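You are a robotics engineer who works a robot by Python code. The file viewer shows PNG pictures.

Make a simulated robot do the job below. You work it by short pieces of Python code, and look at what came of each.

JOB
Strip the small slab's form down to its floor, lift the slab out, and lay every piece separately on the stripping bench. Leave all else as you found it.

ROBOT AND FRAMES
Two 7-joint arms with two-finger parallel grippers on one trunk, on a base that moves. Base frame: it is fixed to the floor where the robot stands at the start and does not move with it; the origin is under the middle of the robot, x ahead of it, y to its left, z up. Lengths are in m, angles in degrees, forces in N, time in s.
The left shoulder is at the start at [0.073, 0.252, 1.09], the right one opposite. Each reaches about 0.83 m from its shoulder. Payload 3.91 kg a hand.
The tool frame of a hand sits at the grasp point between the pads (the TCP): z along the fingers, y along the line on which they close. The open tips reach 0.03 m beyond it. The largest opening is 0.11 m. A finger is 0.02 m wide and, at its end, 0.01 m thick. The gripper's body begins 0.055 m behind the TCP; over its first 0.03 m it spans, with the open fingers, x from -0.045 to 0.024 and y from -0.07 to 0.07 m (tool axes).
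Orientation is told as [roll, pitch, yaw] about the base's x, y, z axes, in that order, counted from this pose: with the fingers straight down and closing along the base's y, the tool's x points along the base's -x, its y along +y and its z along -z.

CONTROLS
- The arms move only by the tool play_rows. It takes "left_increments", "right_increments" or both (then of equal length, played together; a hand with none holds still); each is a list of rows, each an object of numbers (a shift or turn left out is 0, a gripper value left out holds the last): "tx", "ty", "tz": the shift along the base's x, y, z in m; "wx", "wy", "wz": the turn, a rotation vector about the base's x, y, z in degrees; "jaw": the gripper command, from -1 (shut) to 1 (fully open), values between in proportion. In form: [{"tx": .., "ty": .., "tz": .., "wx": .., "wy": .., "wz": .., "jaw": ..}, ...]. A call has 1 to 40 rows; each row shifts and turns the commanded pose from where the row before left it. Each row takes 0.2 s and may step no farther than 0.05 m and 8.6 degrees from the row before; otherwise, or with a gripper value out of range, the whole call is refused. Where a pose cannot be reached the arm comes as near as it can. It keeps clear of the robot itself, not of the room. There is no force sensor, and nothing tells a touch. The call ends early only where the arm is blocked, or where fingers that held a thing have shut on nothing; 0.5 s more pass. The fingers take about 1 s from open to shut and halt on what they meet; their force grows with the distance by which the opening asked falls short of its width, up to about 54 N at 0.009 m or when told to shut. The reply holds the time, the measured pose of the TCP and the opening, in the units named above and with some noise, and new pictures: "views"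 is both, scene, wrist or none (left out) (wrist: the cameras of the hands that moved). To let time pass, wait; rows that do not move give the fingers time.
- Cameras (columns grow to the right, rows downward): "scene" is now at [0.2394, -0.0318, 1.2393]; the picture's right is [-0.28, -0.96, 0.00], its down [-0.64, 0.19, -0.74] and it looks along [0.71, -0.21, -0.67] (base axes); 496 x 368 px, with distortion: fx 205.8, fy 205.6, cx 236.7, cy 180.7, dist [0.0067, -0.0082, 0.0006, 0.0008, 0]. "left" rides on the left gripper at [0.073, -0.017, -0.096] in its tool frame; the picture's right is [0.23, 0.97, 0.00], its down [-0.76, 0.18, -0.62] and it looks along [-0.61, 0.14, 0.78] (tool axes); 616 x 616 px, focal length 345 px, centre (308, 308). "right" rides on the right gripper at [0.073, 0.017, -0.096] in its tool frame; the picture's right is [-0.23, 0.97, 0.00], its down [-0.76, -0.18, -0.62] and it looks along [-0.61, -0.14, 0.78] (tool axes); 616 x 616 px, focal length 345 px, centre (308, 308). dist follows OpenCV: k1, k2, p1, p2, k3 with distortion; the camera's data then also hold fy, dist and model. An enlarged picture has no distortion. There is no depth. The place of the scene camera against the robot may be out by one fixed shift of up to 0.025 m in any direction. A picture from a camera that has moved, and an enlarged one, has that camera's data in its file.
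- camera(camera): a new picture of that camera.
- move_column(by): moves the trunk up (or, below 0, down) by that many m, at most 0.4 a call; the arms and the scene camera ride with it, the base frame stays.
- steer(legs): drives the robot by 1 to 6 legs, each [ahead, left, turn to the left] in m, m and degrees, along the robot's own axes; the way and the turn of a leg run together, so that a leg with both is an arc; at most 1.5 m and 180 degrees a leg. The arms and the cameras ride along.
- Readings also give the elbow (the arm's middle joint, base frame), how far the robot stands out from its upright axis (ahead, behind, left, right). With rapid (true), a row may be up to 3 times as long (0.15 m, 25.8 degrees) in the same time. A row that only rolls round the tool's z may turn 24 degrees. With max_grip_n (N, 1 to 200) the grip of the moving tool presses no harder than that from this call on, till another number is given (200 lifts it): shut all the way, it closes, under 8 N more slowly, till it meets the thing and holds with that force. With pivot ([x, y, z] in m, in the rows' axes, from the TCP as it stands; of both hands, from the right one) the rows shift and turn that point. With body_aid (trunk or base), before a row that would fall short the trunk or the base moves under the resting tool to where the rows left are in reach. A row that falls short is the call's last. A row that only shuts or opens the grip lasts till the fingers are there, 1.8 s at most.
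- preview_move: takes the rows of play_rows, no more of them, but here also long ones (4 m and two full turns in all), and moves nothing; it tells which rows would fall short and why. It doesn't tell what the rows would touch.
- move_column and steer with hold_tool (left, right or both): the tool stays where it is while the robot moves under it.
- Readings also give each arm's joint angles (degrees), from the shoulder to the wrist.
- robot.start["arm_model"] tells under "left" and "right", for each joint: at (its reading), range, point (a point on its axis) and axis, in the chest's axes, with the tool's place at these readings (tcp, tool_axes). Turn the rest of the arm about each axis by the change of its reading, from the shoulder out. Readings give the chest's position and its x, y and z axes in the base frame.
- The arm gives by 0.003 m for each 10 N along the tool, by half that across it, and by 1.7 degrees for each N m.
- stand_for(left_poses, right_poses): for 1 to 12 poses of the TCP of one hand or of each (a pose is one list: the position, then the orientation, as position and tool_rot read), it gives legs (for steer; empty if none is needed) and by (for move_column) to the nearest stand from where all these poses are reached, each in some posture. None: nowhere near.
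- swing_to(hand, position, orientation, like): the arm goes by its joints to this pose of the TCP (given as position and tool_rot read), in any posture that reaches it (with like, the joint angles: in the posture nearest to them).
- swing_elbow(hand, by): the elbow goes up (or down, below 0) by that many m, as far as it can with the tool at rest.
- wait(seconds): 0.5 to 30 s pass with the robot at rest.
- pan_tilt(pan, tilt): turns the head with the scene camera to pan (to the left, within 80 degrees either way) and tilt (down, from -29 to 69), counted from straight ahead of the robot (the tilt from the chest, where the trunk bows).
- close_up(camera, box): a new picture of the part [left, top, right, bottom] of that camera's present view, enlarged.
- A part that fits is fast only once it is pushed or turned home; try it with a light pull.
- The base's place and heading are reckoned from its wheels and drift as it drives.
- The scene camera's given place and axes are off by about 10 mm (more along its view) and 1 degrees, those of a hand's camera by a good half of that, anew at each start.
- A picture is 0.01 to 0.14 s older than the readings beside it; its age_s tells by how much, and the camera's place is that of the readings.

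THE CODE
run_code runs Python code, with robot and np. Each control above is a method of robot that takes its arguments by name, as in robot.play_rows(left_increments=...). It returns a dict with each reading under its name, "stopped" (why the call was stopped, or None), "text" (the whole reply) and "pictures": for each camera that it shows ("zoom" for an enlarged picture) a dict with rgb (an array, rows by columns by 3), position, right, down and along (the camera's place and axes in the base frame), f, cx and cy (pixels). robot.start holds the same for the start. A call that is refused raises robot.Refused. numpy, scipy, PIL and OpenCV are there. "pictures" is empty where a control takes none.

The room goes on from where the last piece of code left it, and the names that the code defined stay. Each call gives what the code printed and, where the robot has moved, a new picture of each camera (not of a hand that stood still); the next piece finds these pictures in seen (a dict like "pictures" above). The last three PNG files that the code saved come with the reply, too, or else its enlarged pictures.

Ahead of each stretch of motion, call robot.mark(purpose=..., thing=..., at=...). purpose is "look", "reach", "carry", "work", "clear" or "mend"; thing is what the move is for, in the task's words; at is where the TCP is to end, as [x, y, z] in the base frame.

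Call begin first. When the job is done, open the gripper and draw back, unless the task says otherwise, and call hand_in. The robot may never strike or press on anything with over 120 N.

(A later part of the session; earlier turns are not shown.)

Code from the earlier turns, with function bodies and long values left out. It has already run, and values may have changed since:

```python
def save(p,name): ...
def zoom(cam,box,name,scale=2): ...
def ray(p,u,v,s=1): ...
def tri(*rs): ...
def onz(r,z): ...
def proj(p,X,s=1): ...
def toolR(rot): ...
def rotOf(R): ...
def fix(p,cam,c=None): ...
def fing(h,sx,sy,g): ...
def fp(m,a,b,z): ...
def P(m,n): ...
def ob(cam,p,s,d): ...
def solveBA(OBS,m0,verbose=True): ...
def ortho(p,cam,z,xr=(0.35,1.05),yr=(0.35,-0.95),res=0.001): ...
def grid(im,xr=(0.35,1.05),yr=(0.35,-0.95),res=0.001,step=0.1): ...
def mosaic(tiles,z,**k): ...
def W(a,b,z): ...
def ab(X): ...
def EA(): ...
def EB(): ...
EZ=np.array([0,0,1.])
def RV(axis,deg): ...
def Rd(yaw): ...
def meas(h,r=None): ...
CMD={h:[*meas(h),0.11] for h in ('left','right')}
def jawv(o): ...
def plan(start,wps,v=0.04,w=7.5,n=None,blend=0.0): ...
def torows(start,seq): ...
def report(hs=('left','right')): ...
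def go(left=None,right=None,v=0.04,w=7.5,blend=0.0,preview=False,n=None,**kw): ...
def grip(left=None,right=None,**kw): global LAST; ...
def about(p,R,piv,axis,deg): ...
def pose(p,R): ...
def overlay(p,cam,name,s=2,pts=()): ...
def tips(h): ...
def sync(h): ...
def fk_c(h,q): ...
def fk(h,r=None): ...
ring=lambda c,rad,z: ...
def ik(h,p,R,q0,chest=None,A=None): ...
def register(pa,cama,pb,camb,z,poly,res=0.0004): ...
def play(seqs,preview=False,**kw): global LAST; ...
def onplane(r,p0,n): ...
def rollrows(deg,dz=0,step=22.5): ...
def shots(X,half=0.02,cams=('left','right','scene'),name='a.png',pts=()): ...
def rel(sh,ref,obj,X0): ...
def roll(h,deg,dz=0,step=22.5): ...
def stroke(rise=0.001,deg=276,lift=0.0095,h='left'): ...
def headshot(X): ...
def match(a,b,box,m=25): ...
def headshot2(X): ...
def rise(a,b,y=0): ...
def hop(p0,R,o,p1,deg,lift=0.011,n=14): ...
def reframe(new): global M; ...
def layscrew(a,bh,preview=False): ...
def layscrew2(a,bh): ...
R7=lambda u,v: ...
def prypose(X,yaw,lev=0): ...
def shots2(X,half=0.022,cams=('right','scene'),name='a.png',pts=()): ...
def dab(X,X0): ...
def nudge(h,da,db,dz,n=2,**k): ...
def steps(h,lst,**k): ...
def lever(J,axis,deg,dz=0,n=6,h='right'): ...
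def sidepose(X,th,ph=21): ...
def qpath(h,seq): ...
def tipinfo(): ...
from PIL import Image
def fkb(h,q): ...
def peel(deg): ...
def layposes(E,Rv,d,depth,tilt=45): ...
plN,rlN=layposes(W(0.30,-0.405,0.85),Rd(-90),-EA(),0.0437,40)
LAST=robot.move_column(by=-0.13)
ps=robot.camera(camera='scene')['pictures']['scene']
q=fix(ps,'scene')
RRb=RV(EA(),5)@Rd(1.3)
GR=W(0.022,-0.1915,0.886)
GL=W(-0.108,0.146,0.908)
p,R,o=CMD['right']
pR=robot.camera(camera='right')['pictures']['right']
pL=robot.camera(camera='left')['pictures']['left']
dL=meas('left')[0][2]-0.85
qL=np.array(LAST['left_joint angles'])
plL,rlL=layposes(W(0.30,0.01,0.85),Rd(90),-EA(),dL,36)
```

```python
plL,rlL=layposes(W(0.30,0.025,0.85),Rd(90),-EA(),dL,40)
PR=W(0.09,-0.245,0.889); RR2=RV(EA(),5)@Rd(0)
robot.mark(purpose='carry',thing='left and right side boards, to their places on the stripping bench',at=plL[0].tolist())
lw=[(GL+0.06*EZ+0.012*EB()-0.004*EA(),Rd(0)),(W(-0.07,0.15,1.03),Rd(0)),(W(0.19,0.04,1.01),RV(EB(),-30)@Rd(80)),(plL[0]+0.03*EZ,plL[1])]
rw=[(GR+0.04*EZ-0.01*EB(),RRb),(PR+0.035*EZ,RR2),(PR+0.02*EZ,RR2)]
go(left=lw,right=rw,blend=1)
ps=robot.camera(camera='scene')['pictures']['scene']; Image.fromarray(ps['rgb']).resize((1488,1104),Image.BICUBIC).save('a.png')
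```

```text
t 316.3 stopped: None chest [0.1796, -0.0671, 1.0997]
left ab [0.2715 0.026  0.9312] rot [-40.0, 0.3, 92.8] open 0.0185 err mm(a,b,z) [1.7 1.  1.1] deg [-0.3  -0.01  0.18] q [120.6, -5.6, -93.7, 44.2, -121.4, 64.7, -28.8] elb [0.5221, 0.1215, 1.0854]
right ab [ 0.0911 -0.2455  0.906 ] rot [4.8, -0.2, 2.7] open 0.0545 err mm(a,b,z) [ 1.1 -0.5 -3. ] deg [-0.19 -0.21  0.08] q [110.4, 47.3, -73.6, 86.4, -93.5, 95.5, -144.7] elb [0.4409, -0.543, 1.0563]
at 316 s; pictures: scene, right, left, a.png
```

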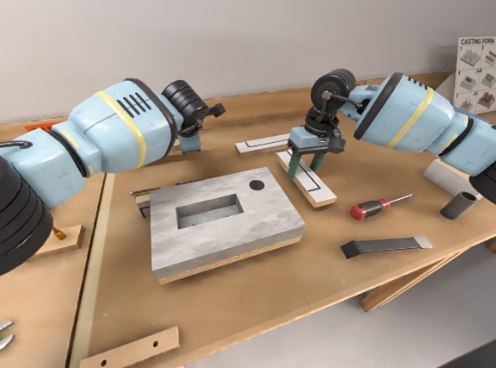

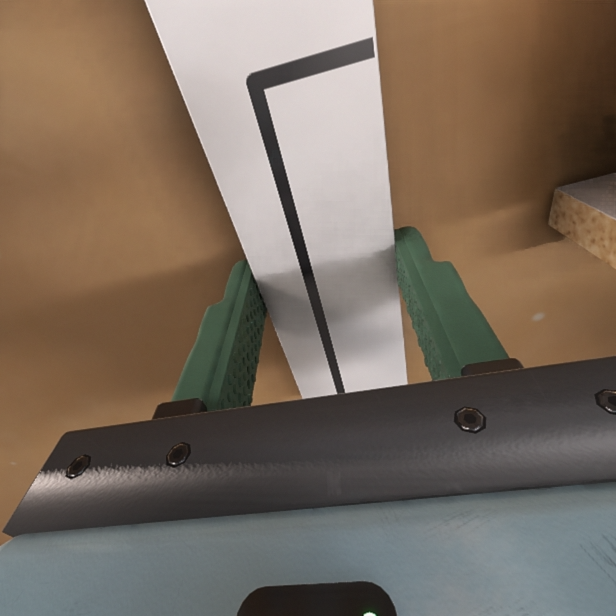

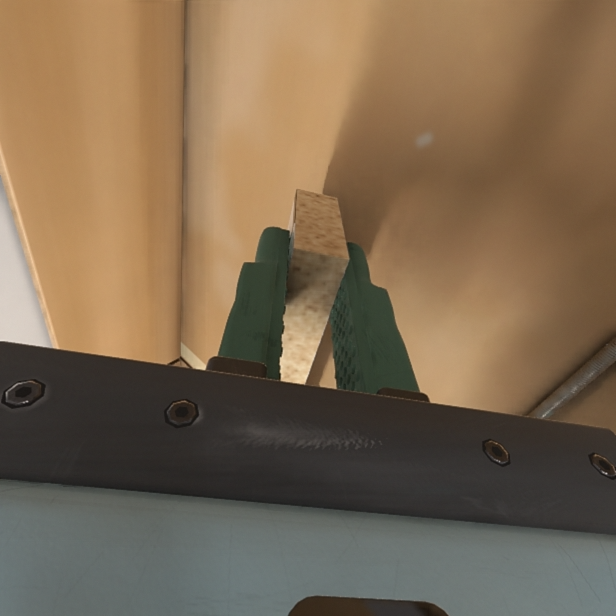

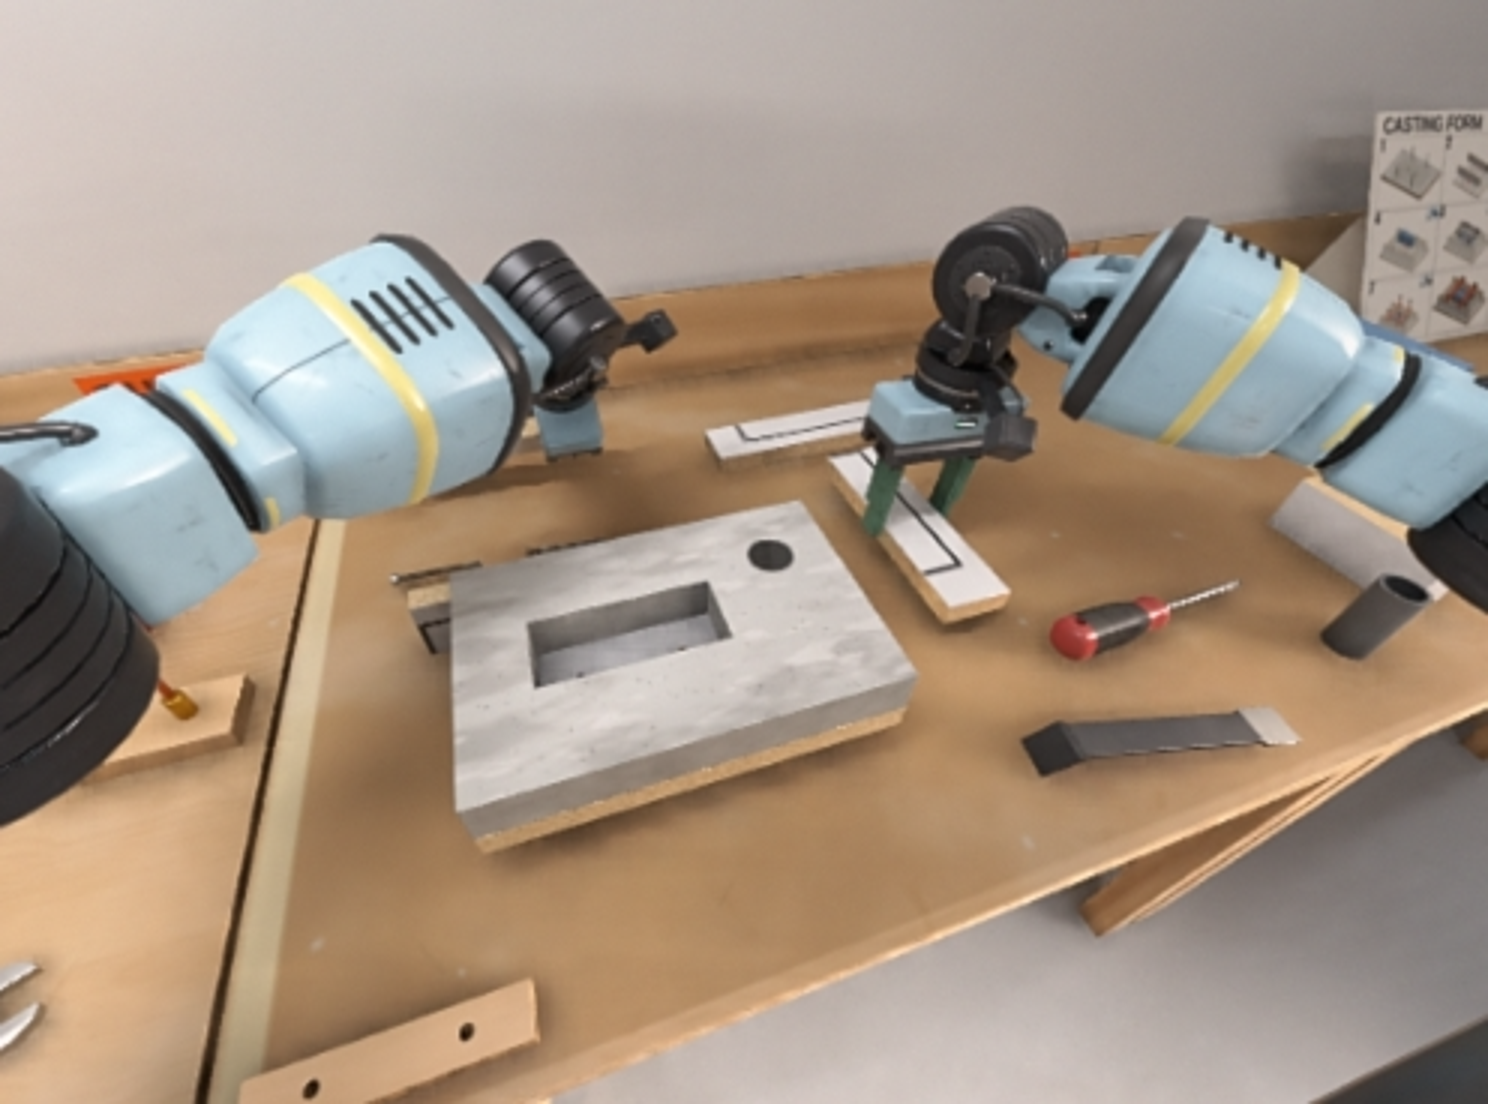

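```python
def layposes(E,Rv,d,depth,tilt=45):
    ax=np.cross(EZ,d); Q=RV(ax,tilt); R=Q@Rv; up=Q@EZ; dn=Q@d
    p1=E+up*depth-dn*0.009
    def attip(r,h,o):
        T=E+d*np.sqrt(r*r-h*h)+EZ*h; return (T+up*0.03-dn*o/2,R,o)
    return (p1,R),[attip(0.034,0.019,0.03),attip(0.045,0.014,0.04),attip(0.066,0.014,0.045)]
plL,rlL=layposes(W(0.30,0.025,0.85),Rd(90),-EA(),dL,40)
go(left=[plL],right=[(PR,RR2)],v=0.012)
robot.mark(purpose='clear',thing='left and right side boards',at=rlL[-1][0].tolist())
go(left=rlL,right=[(PR,RR2,0.075),(PR+0.035*EZ,RR2,0.078)],v=0.015,blend=0.3,preview=True)
sl=plan(CMD['left'],rlL,v=0.015,blend=0.5); n=len(sl)
sr=[[PR+EZ*max(0,i-2)*0.01,RR2,0.075] for i in range(n)]
play({'left':sl,'right':sr})
GF=W(0.103,0.152,0.908)
robot.mark(purpose='reach',thing='far side board',at=GF.tolist())
p,R,o=CMD['left']
go(left=[(p+0.06*EZ-0.01*EA(),R),(W(0.16,0.10,1.0),RV(EB(),-20)@Rd(90)),(GF+0.075*EZ,Rd(90),0.042)],
   right=[(W(0.06,-0.22,0.99),Rd(0),0.09),(W(0.0,-0.15,1.02),Rd(0),0.11)],blend=1)
pL=robot.camera(camera='left')['pictures']['left']; overlay(pL,'left','b.png',pts=[W(0.103+s*0.009,0.167,0.903) for s in(1,-1)]+tips('left'))
ps=robot.camera(camera='scene')['pictures']['scene']; Image.fromarray(ps['rgb']).resize((1488,1104),Image.BICUBIC).save('a.png')
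```

```text
t 317.7 stopped: None chest [0.1795, -0.0672, 1.0998]
left ab [0.2688 0.0246 0.9019] rot [-40.0, 0.2, 92.8] open 0.0185 err mm(a,b,z) [-0.9 -0.4  1.8] deg [-0.2  -0.01  0.18] q [118.1, -5.8, -95.1, 43.9, -123.1, 62.6, -27.3] elb [0.524, 0.1223, 1.0707]
right ab [ 0.0902 -0.2448  0.887 ] rot [4.8, -0.2, 2.7] open 0.0545 err mm(a,b,z) [ 0.2  0.2 -2. ] deg [-0.19 -0.21  0.08] q [108.5, 47.4, -74.2, 86.4, -94.6, 93.5, -144.9] elb [0.4419, -0.5457, 1.0467]
every row is in reach
t 319.2 stopped: None chest [0.1793, -0.0671, 1.0998]
left ab [0.2322 0.025  0.9018] rot [-40.5, 0.1, 92.5] open 0.0448 err mm(a,b,z) [-1.3 -0.   0.4] deg [-0.08 -0.5  -0.12] q [119.3, 0.3, -96.5, 60.7, -126.3, 67.7, -17.2] elb [0.5292, 0.1554, 1.0813]
right ab [ 0.0901 -0.2464  0.9182] rot [5.2, 0.3, 2.8] open 0.0752 err mm(a,b,z) [ 0.1 -1.4 -0.8] deg [0.19 0.31 0.18] q [111.2, 47.1, -72.9, 86.1, -92.7, 97.1, -144.6] elb [0.4401, -0.5451, 1.0581]
t 321.5 stopped: None chest [0.1792, -0.0661, 1.098]
left ab [0.1017 0.1531 0.9833] rot [-0.3, 0.0, 92.7] open 0.0416 err mm(a,b,z) [-1.3  1.1  0.3] deg [ 0.01 -0.3   0.08] q [126.5, 21.7, -83.7, 81.0, -86.3, 98.9, -27.5] elb [0.5113, 0.2791, 1.1254]
right ab [ 0.0013 -0.1498  1.0183] rot [-0.3, 0.1, 2.7] open 0.1086 err mm(a,b,z) [ 1.3  0.2 -1.7] deg [-0.3   0.09  0.08] q [131.4, 44.5, -82.7, 107.0, -78.2, 102.1, -118.4] elb [0.4496, -0.5305, 1.138]
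at 321 s; pictures: scene, right, left, b.png, a.png
```

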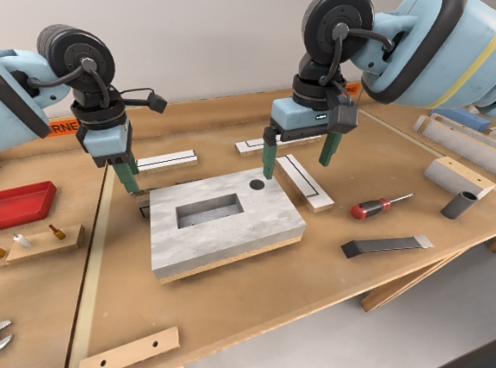

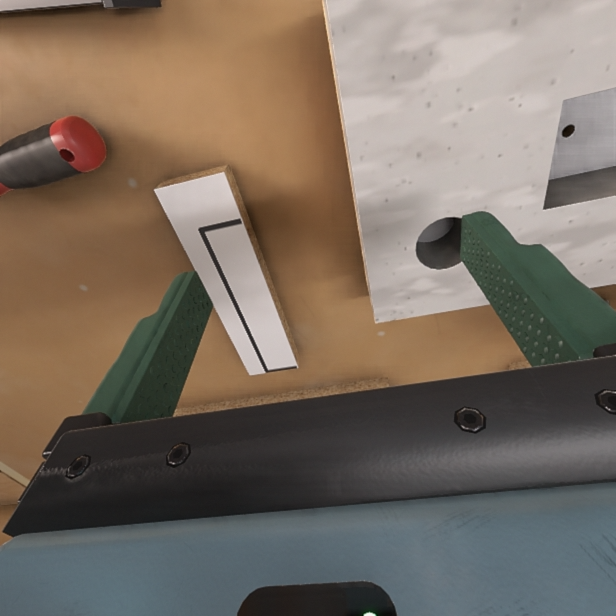

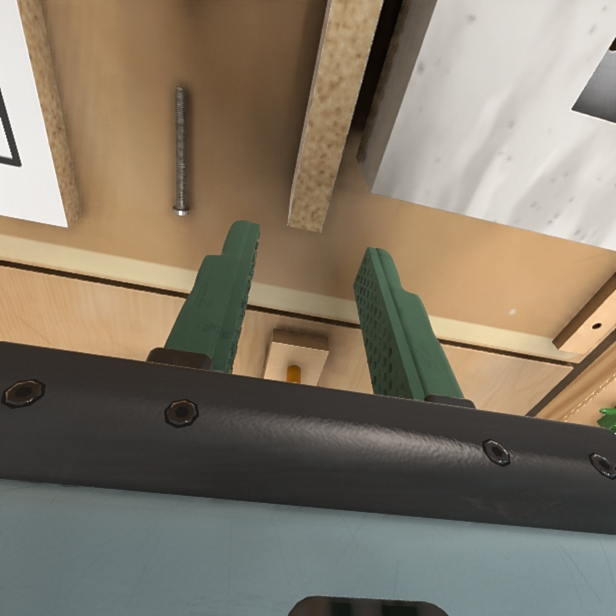

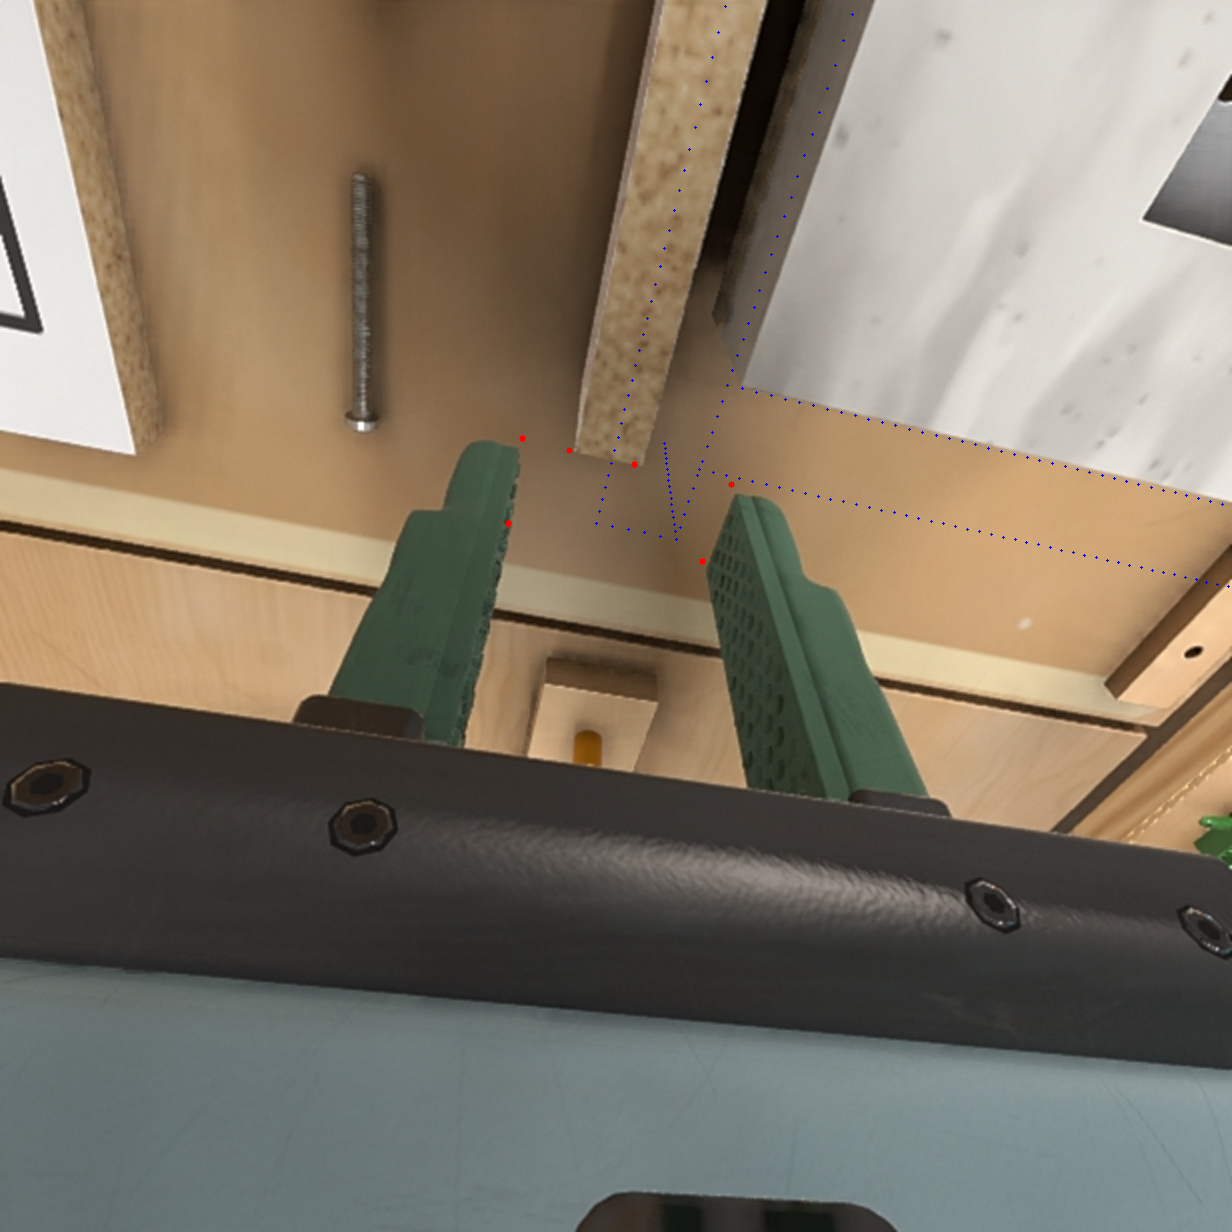

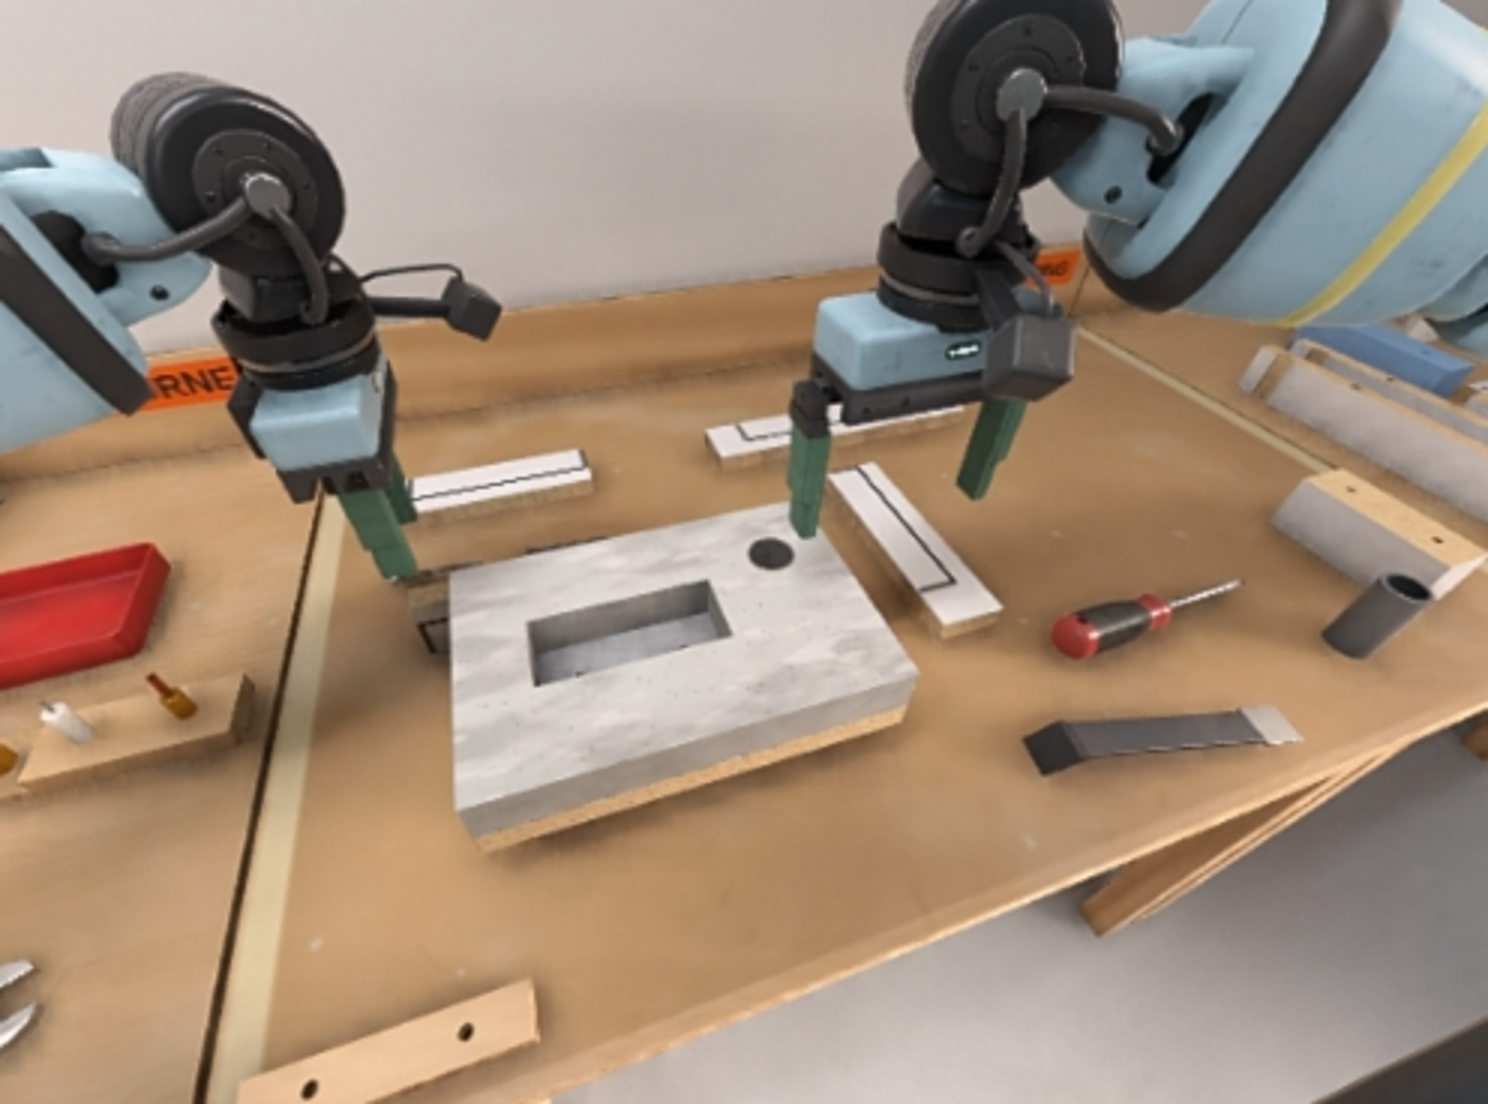

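```python
q=fix(pL,'left')
for nm,uv,z in [('F end far',(576,452),0.903),('F end near',(641,466),0.903),('F far',(663,0),0.903),('F near',(768,0),0.903),('L near left',(135,454),0.868),('L near',(36,0),0.868),('screw head',(361,425),0.854),('screw tip',(361,174),0.853),('slab corner',(742,386),0.9385)]:
    print(nm,ab(onz(ray(q,*uv,2),z)))
q=fix(ps,'scene')
for nm,uv,z in [('L far right',(583,450),0.868),('L near right',(593,474),0.868),('L far',(410,479),0.868),('N far left',(706,431),0.868),('N near left',(724,454),0.868),('R far right',(873,462),0.868),('R near right',(1002,607),0.868),('R near left',(944,625),0.868),('block',(1272,521),0.85),('sd tip',(1242,582),0.857)]:
    print(nm,ab(onz(ray(q,*uv,3),z)))
qL=np.array(LAST['left_joint angles'])
for t in (45,48):
    pl,rl=layposes(W(0.405,0.205,0.85),Rd(90),-EA(),0.058,t); print('F',t,ik('left',*pl,qL),ik('left',pl[0]+0.03*EZ,pl[1],qL))
```

```text
F end far [0.1102 0.1672 0.903 ]
F end near [0.092  0.1671 0.903 ]
F far [0.1118 0.0739 0.903 ]
F near [0.0926 0.0694 0.903 ]
L near left [0.2482 0.2169 0.868 ]
L near [0.2492 0.1038 0.868 ]
screw head [0.1806 0.1968 0.854 ]
screw tip [0.1814 0.1235 0.853 ]
slab corner [0.0817 0.1292 0.9385]
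L far right [0.3058 0.0106 0.868 ]
L near right [0.2611 0.008  0.868 ]
L far [0.3081 0.1814 0.868 ]
N far left [ 0.301  -0.1233  0.868 ]
N near left [ 0.2538 -0.128   0.868 ]
R far right [ 0.1937 -0.2689  0.868 ]
R near right [-0.0124 -0.2697  0.868 ]
R near left [-0.0141 -0.2154  0.868 ]
block [ 0.0113 -0.6042  0.85  ]
sd tip [-0.0445 -0.4927  0.857 ]
F 45 (array([ 117.,    3.,  -97.,   24., -109.,   44.,  -55.]), np.float64(0.0), array([0.529, 0.174, 1.063])) (array([ 120.,    4.,  -96.,   27., -109.,   47.,  -54.]), np.float64(0.0), array([0.53 , 0.181, 1.079]))
F 48 (array([ 117.,    7.,  -99.,   34., -117.,   42.,  -45.]), np.float64(0.0), array([0.529, 0.199, 1.062])) (array([ 120.,    8.,  -97.,   36., -116.,   45.,  -46.]), np.float64(0.0), array([0.53 , 0.204, 1.078]))
at 321 s; pictures: none, as the robot has not moved
```

```python
print('rail',[ab(onz(ray(q,*uv,3),0.85)) for uv in [(350,427),(600,392),(700,378)]])
go(left=[(W(0.1035,0.152,0.908),Rd(90.5))],v=0.025)
grip(left=0)
dF=meas('left')[0][2]-0.85
plF,rlF=layposes(W(0.406,0.205,0.85),Rd(90),-EA(),dF,46)
robot.mark(purpose='carry',thing='far side board, to the back of the stripping bench',at=plF[0].tolist())
go(left=[(W(0.112,0.155,0.97),Rd(90)),(W(0.25,0.19,0.975),RV(EB(),-25)@Rd(90)),(plF[0]+0.03*EZ,plF[1])],blend=1)
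ps=robot.camera(camera='scene')['pictures']['scene']; Image.fromarray(ps['rgb']).resize((1488,1104),Image.BICUBIC).save('a.png')
```

```text
rail [array([0.4602, 0.2557, 0.85  ]), array([ 0.4519, -0.0327,  0.85  ]), array([ 0.4482, -0.1624,  0.85  ])]
t 323.1 stopped: None chest [0.1792, -0.0661, 1.0981]
left ab [0.1041 0.1522 0.9086] rot [0.1, -0.2, 93.2] open 0.0416 err mm(a,b,z) [0.6 0.2 0.6] deg [0.19 0.11 0.08] q [119.7, 22.1, -86.9, 82.2, -91.3, 92.8, -26.8] elb [0.5149, 0.2816, 1.0828]
t 323.8 stopped: None chest [0.1792, -0.0661, 1.0981]
left ab [0.1027 0.153  0.9077] rot [0.1, -0.1, 93.2] open 0.0186 err mm(a,b,z) [-0.8  1.  -0.3] deg [0.09 0.11 0.08] q [119.7, 22.1, -86.9, 82.2, -91.3, 92.9, -26.8] elb [0.5149, 0.2816, 1.0828]
t 326.5 stopped: None chest [0.1794, -0.066, 1.0981]
left ab [0.3704 0.207  0.9269] rot [-45.9, 0.1, 92.8] open 0.0186 err mm(a,b,z) [-0.4  2.   0.3] deg [-0.1   0.1   0.18] q [117.6, 5.7, -88.3, 29.4, -118.0, 48.1, -53.4] elb [0.5332, 0.1894, 1.0713]
at 326 s; pictures: scene, left, a.png
```

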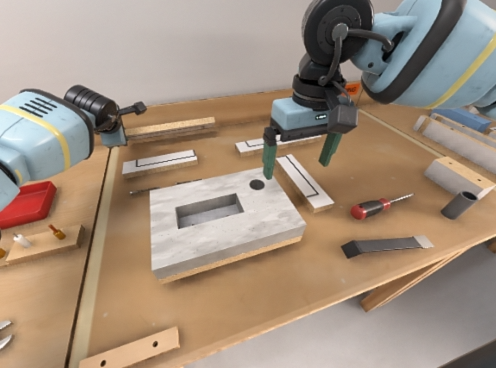

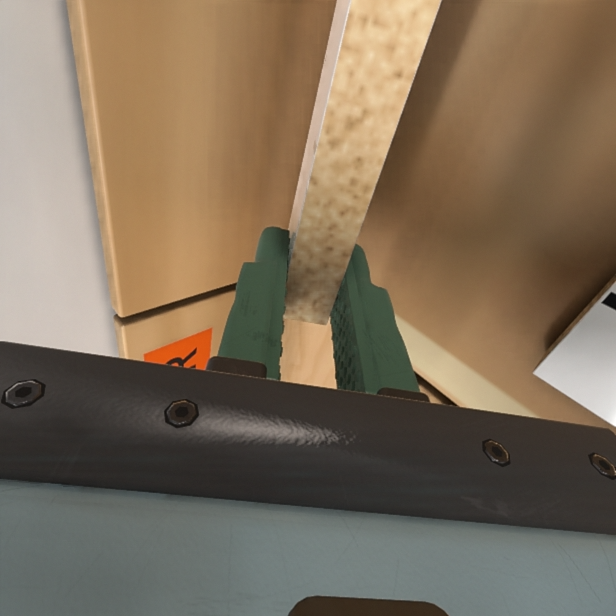

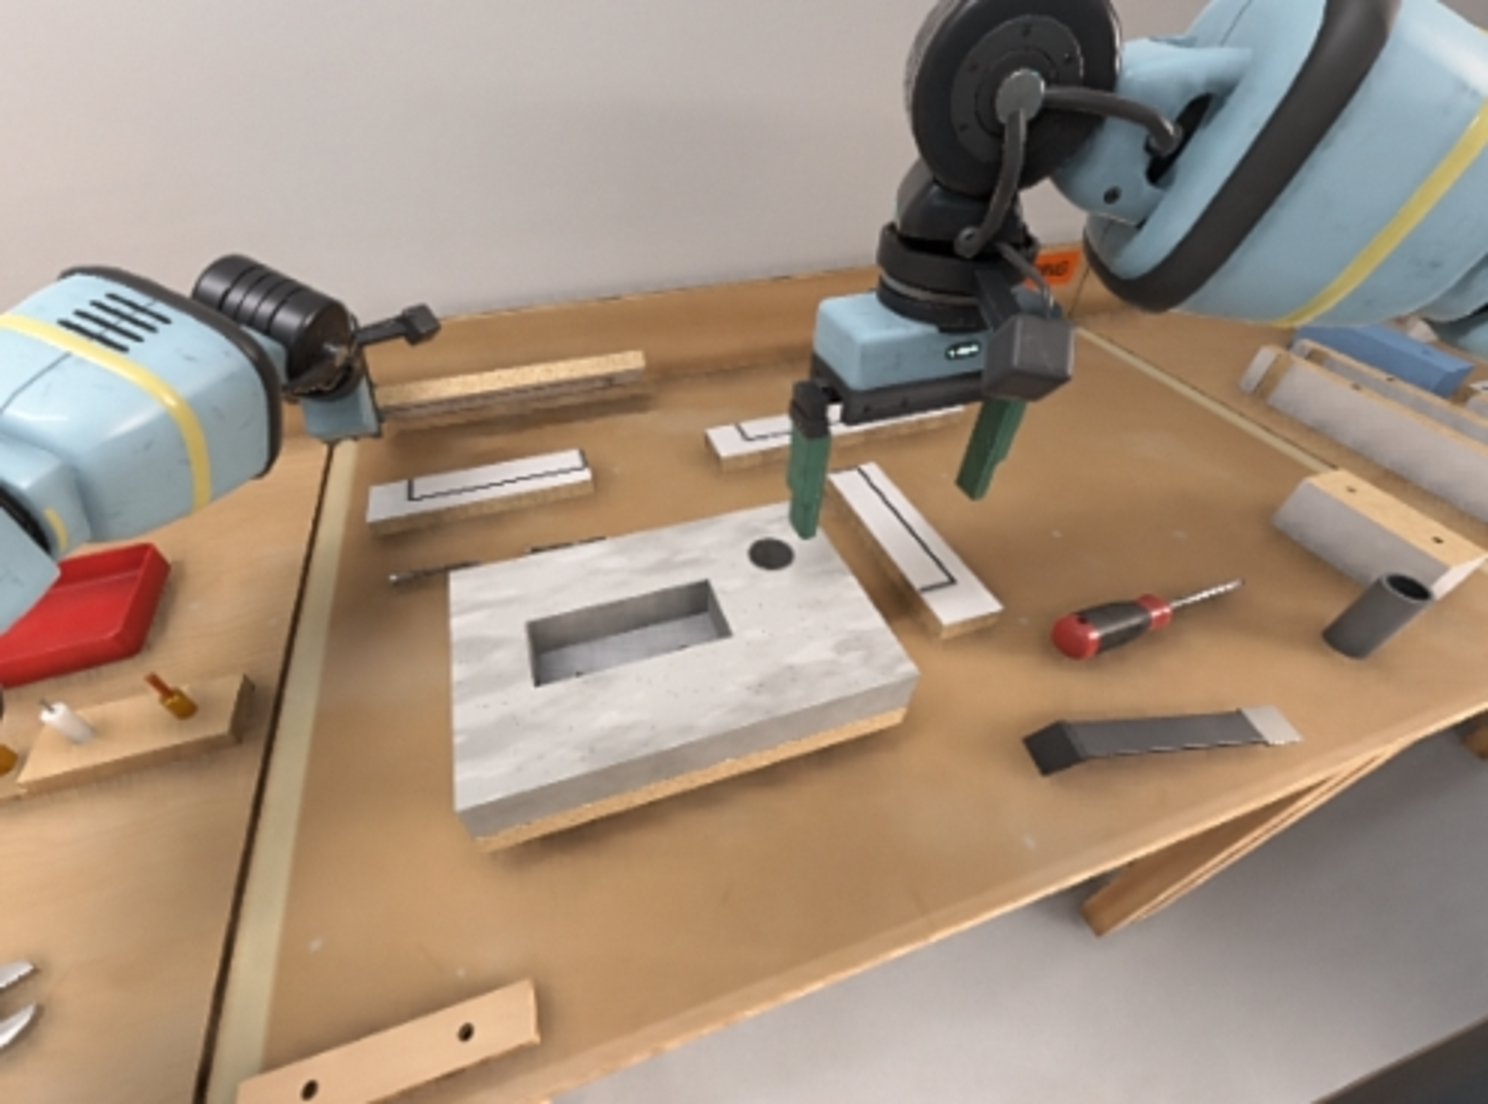

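```python
go(left=[plF],v=0.012)
robot.mark(purpose='clear',thing='far side board',at=rlF[-1][0].tolist())
go(left=rlF,v=0.015,blend=0.5)
SLp=W(-0.001,0.1065,0.939); SRp=W(-0.001,-0.084,0.941)
robot.mark(purpose='reach',thing='slab',at=SLp.tolist())
p,R,o=CMD['left']
go(left=[(p+0.055*EZ-0.005*EA(),R),(W(0.2,0.17,1.0),RV(EB(),-22)@Rd(60),0.055),(SLp+0.075*EZ+0.02*EA(),Rd(5),0.07),(SLp+0.055*EZ,Rd(0),0.07)],
   right=[(SRp+0.055*EZ,Rd(0))],blend=1)
pL=robot.camera(camera='left')['pictures']['left']; overlay(pL,'left','b.png',pts=[W(a,b,0.9385) for a in(-0.025,0.025) for b in (0.083,0.13)])
pR=robot.camera(camera='right')['pictures']['right']; overlay(pR,'right','c.png',pts=[W(a,b,0.9385) for a in(-0.025,0.025) for b in (-0.037,-0.13)])
ps=robot.camera(camera='scene')['pictures']['scene']; Image.fromarray(ps['rgb']).resize((1488,1104),Image.BICUBIC).save('a.png')
```

```text
t 327.7 stopped: None chest [0.1793, -0.066, 1.0981]
left ab [0.3707 0.2052 0.8967] rot [-46.0, 0.1, 92.8] open 0.0186 err mm(a,b,z) [-0.1  0.2  0.1] deg [-0.1  -0.    0.18] q [115.0, 4.8, -88.9, 27.6, -118.9, 45.3, -52.8] elb [0.5291, 0.1865, 1.0563]
t 329.5 stopped: None chest [0.1792, -0.0662, 1.0981]
left ab [0.3356 0.2065 0.9029] rot [-46.0, 0.2, 92.8] open 0.0456 err mm(a,b,z) [0.  1.5 1.9] deg [-0.2  -0.01  0.18] q [116.4, 16.0, -92.2, 52.3, -126.3, 51.7, -36.7] elb [0.5236, 0.248, 1.0603]
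t 333.6 stopped: None chest [0.1792, -0.066, 1.0983]
left ab [-0.0017  0.1053  0.9958] rot [0.0, -0.2, 2.7] open 0.0694 err mm(a,b,z) [-0.7 -1.2  1.8] deg [ 0.01 -0.2   0.08] q [130.5, 21.1, -85.4, 100.6, -79.5, 96.3, -96.8] elb [0.5126, 0.2786, 1.1461]
right ab [-9.000e-04 -8.510e-02  9.933e-01] rot [-0.4, 0.1, 2.6] open 0.1086 err mm(a,b,z) [ 0.1 -1.1 -2.7] deg [-0.4   0.08 -0.02] q [128.7, 35.5, -83.6, 106.7, -80.4, 99.0, -110.2] elb [0.4822, -0.4877, 1.1309]
at 334 s; pictures: scene, right, left, b.png, c.png, a.png
```

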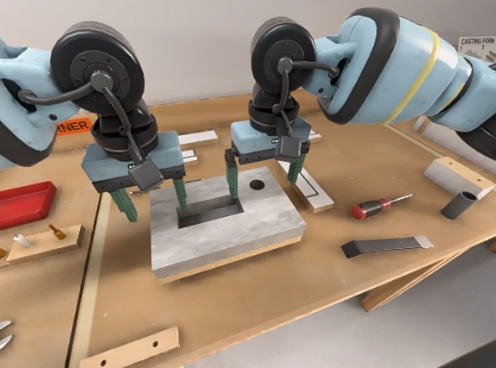

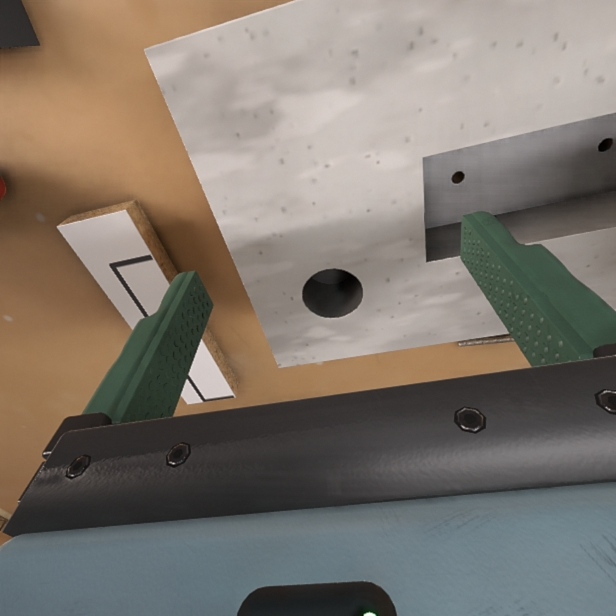

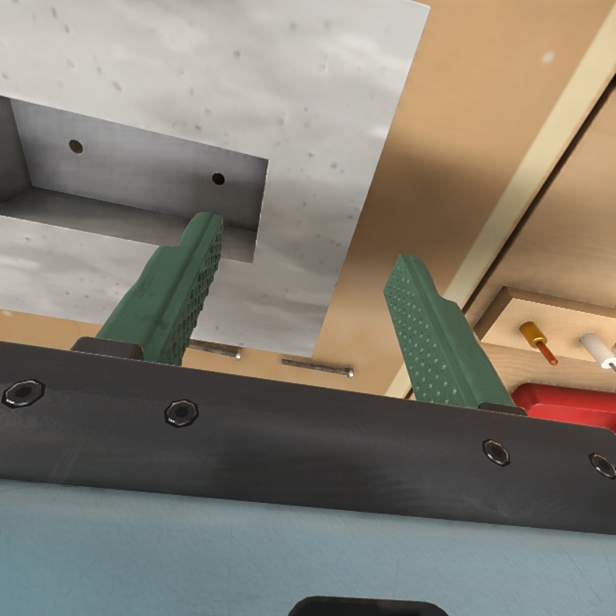

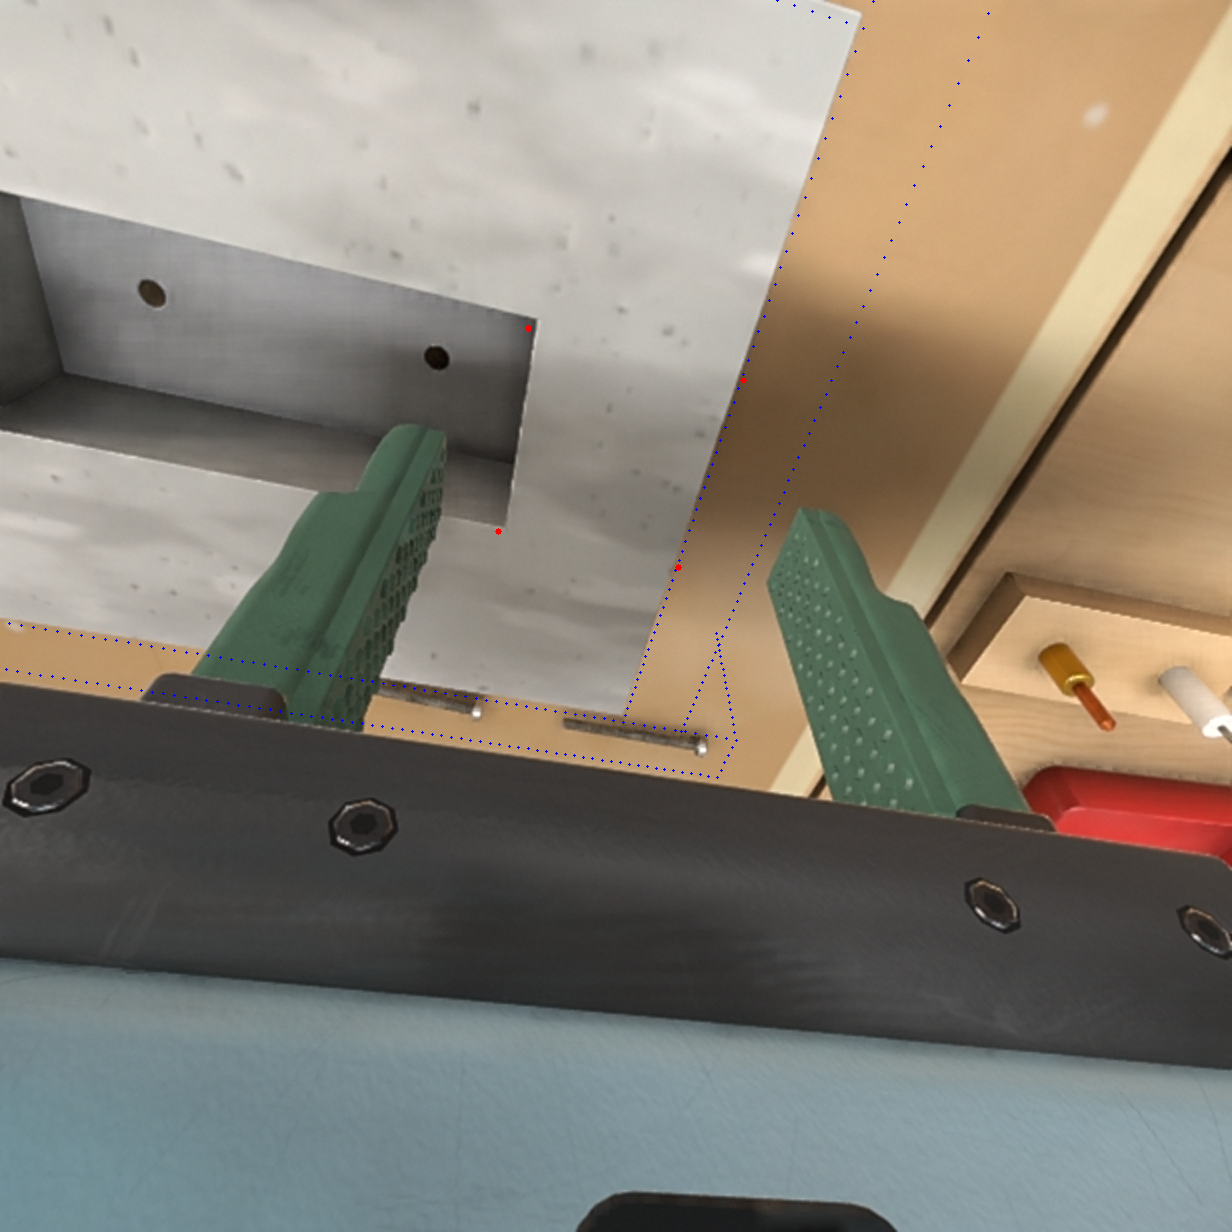

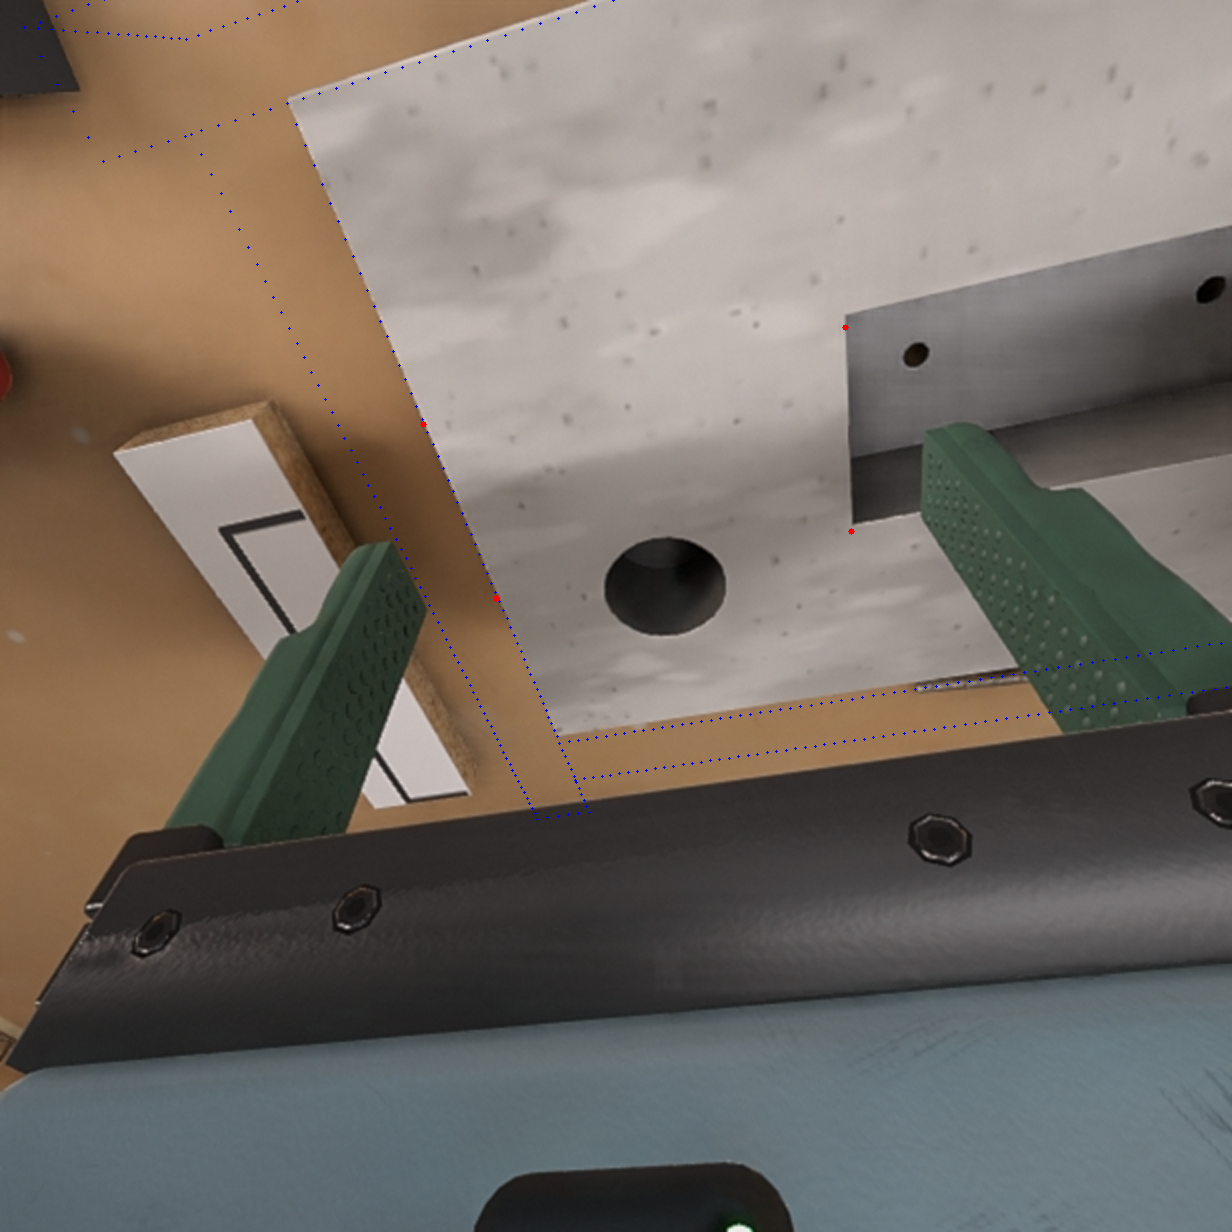

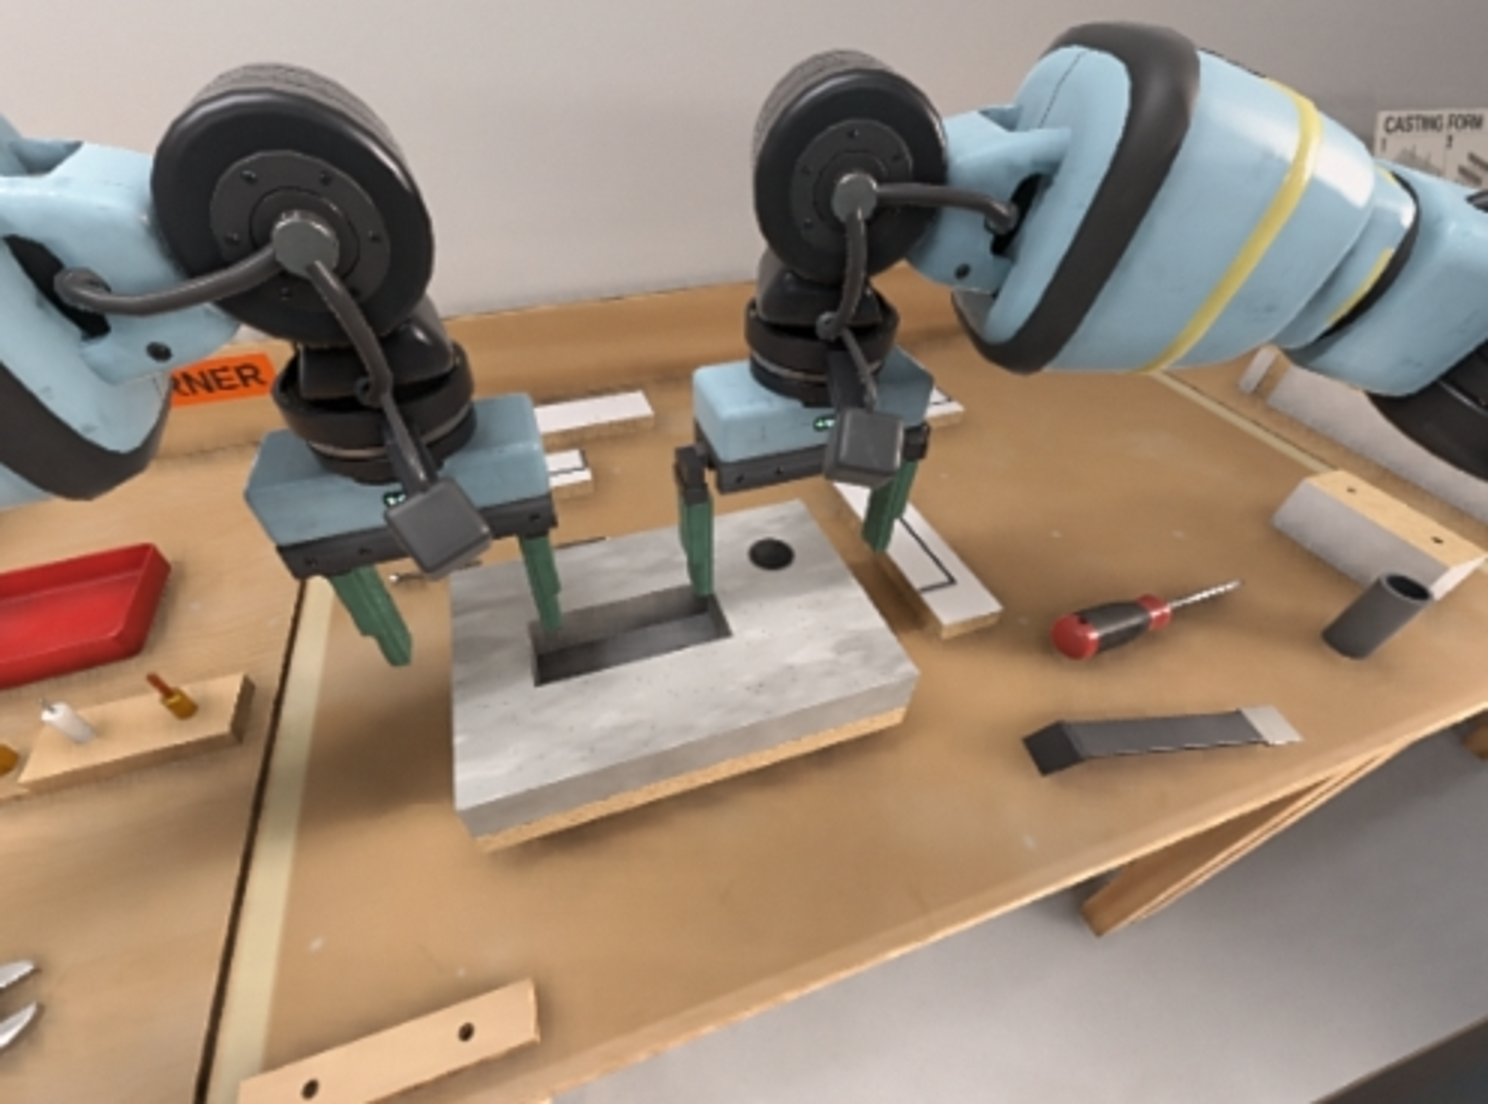

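```python
SLp=W(-0.002,0.1075,0.938); SRp=W(-0.002,-0.083,0.941)
go(left=[(SLp,Rd(0))],right=[(SRp,Rd(0))],v=0.02)
grip(left=0,right=0)
mS={h:meas(h) for h in ('left','right')}
robot.mark(purpose='carry',thing='slab, out of the form onto the stripping bench',at=W(0.11,-0.35,0.886).tolist())
go(left=[(SLp+0.014*EZ,)],right=[(SRp+0.014*EZ,)],n=4)
for h in mS: print(h,dab(meas(h)[0],mS[h][0]))
z=zoom('scene',[130,150,330,300],'a.png',2)
```

```text
t 335.0 stopped: None chest [0.1793, -0.0661, 1.0985]
left ab [-0.0018  0.1087  0.9398] rot [0.0, -0.1, 2.8] open 0.0694 err mm(a,b,z) [0.2 1.2 1.8] deg [ 0.   -0.1   0.18] q [125.3, 22.0, -88.6, 103.1, -85.1, 92.1, -96.1] elb [0.5144, 0.2803, 1.1152]
right ab [-0.0025 -0.0848  0.9387] rot [-0.3, 0.2, 2.6] open 0.1086 err mm(a,b,z) [-0.5 -1.8 -2.3] deg [-0.31  0.19 -0.02] q [124.1, 36.4, -87.2, 109.1, -85.7, 94.0, -109.7] elb [0.4831, -0.4919, 1.1091]
t 336.0 stopped: None chest [0.1795, -0.0665, 1.0985]
left ab [-0.0012  0.1054  0.9391] rot [-0.1, -0.1, 2.7] open 0.0443 err mm(a,b,z) [ 0.8 -2.1  1.1] deg [-0.1  -0.1   0.08] q [125.3, 21.8, -88.6, 103.0, -85.2, 91.9, -96.0] elb [0.5169, 0.2815, 1.1127]
right ab [-0.0028 -0.0852  0.9386] rot [-0.4, 0.0, 2.7] open 0.0945 err mm(a,b,z) [-0.8 -2.2 -2.4] deg [-0.4  -0.02  0.08] q [124.2, 36.3, -87.2, 109.1, -85.7, 94.1, -109.6] elb [0.4831, -0.4919, 1.1091]
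t 337.3 stopped: None chest [0.1805, -0.0673, 1.099]
left ab [-0.0014  0.1071  0.9469] rot [0.2, 0.1, 2.9] open 0.0443 err mm(a,b,z) [ 0.6 -0.4 -5.1] deg [0.19 0.11 0.28] q [126.0, 21.7, -88.0, 102.8, -84.3, 93.0, -95.8] elb [0.516, 0.282, 1.1222]
right ab [-0.0017 -0.0848  0.945 ] rot [0.0, 0.3, 3.0] open 0.0945 err mm(a,b,z) [  0.3  -1.8 -10. ] deg [-0.01  0.3   0.38] q [124.6, 36.3, -86.6, 108.9, -84.9, 94.5, -109.9] elb [0.4836, -0.4933, 1.1122]
left [-0.2  1.7  7.8]
right [1.1 0.4 6.4]
at 337 s; pictures: scene, right, left, a.png
```

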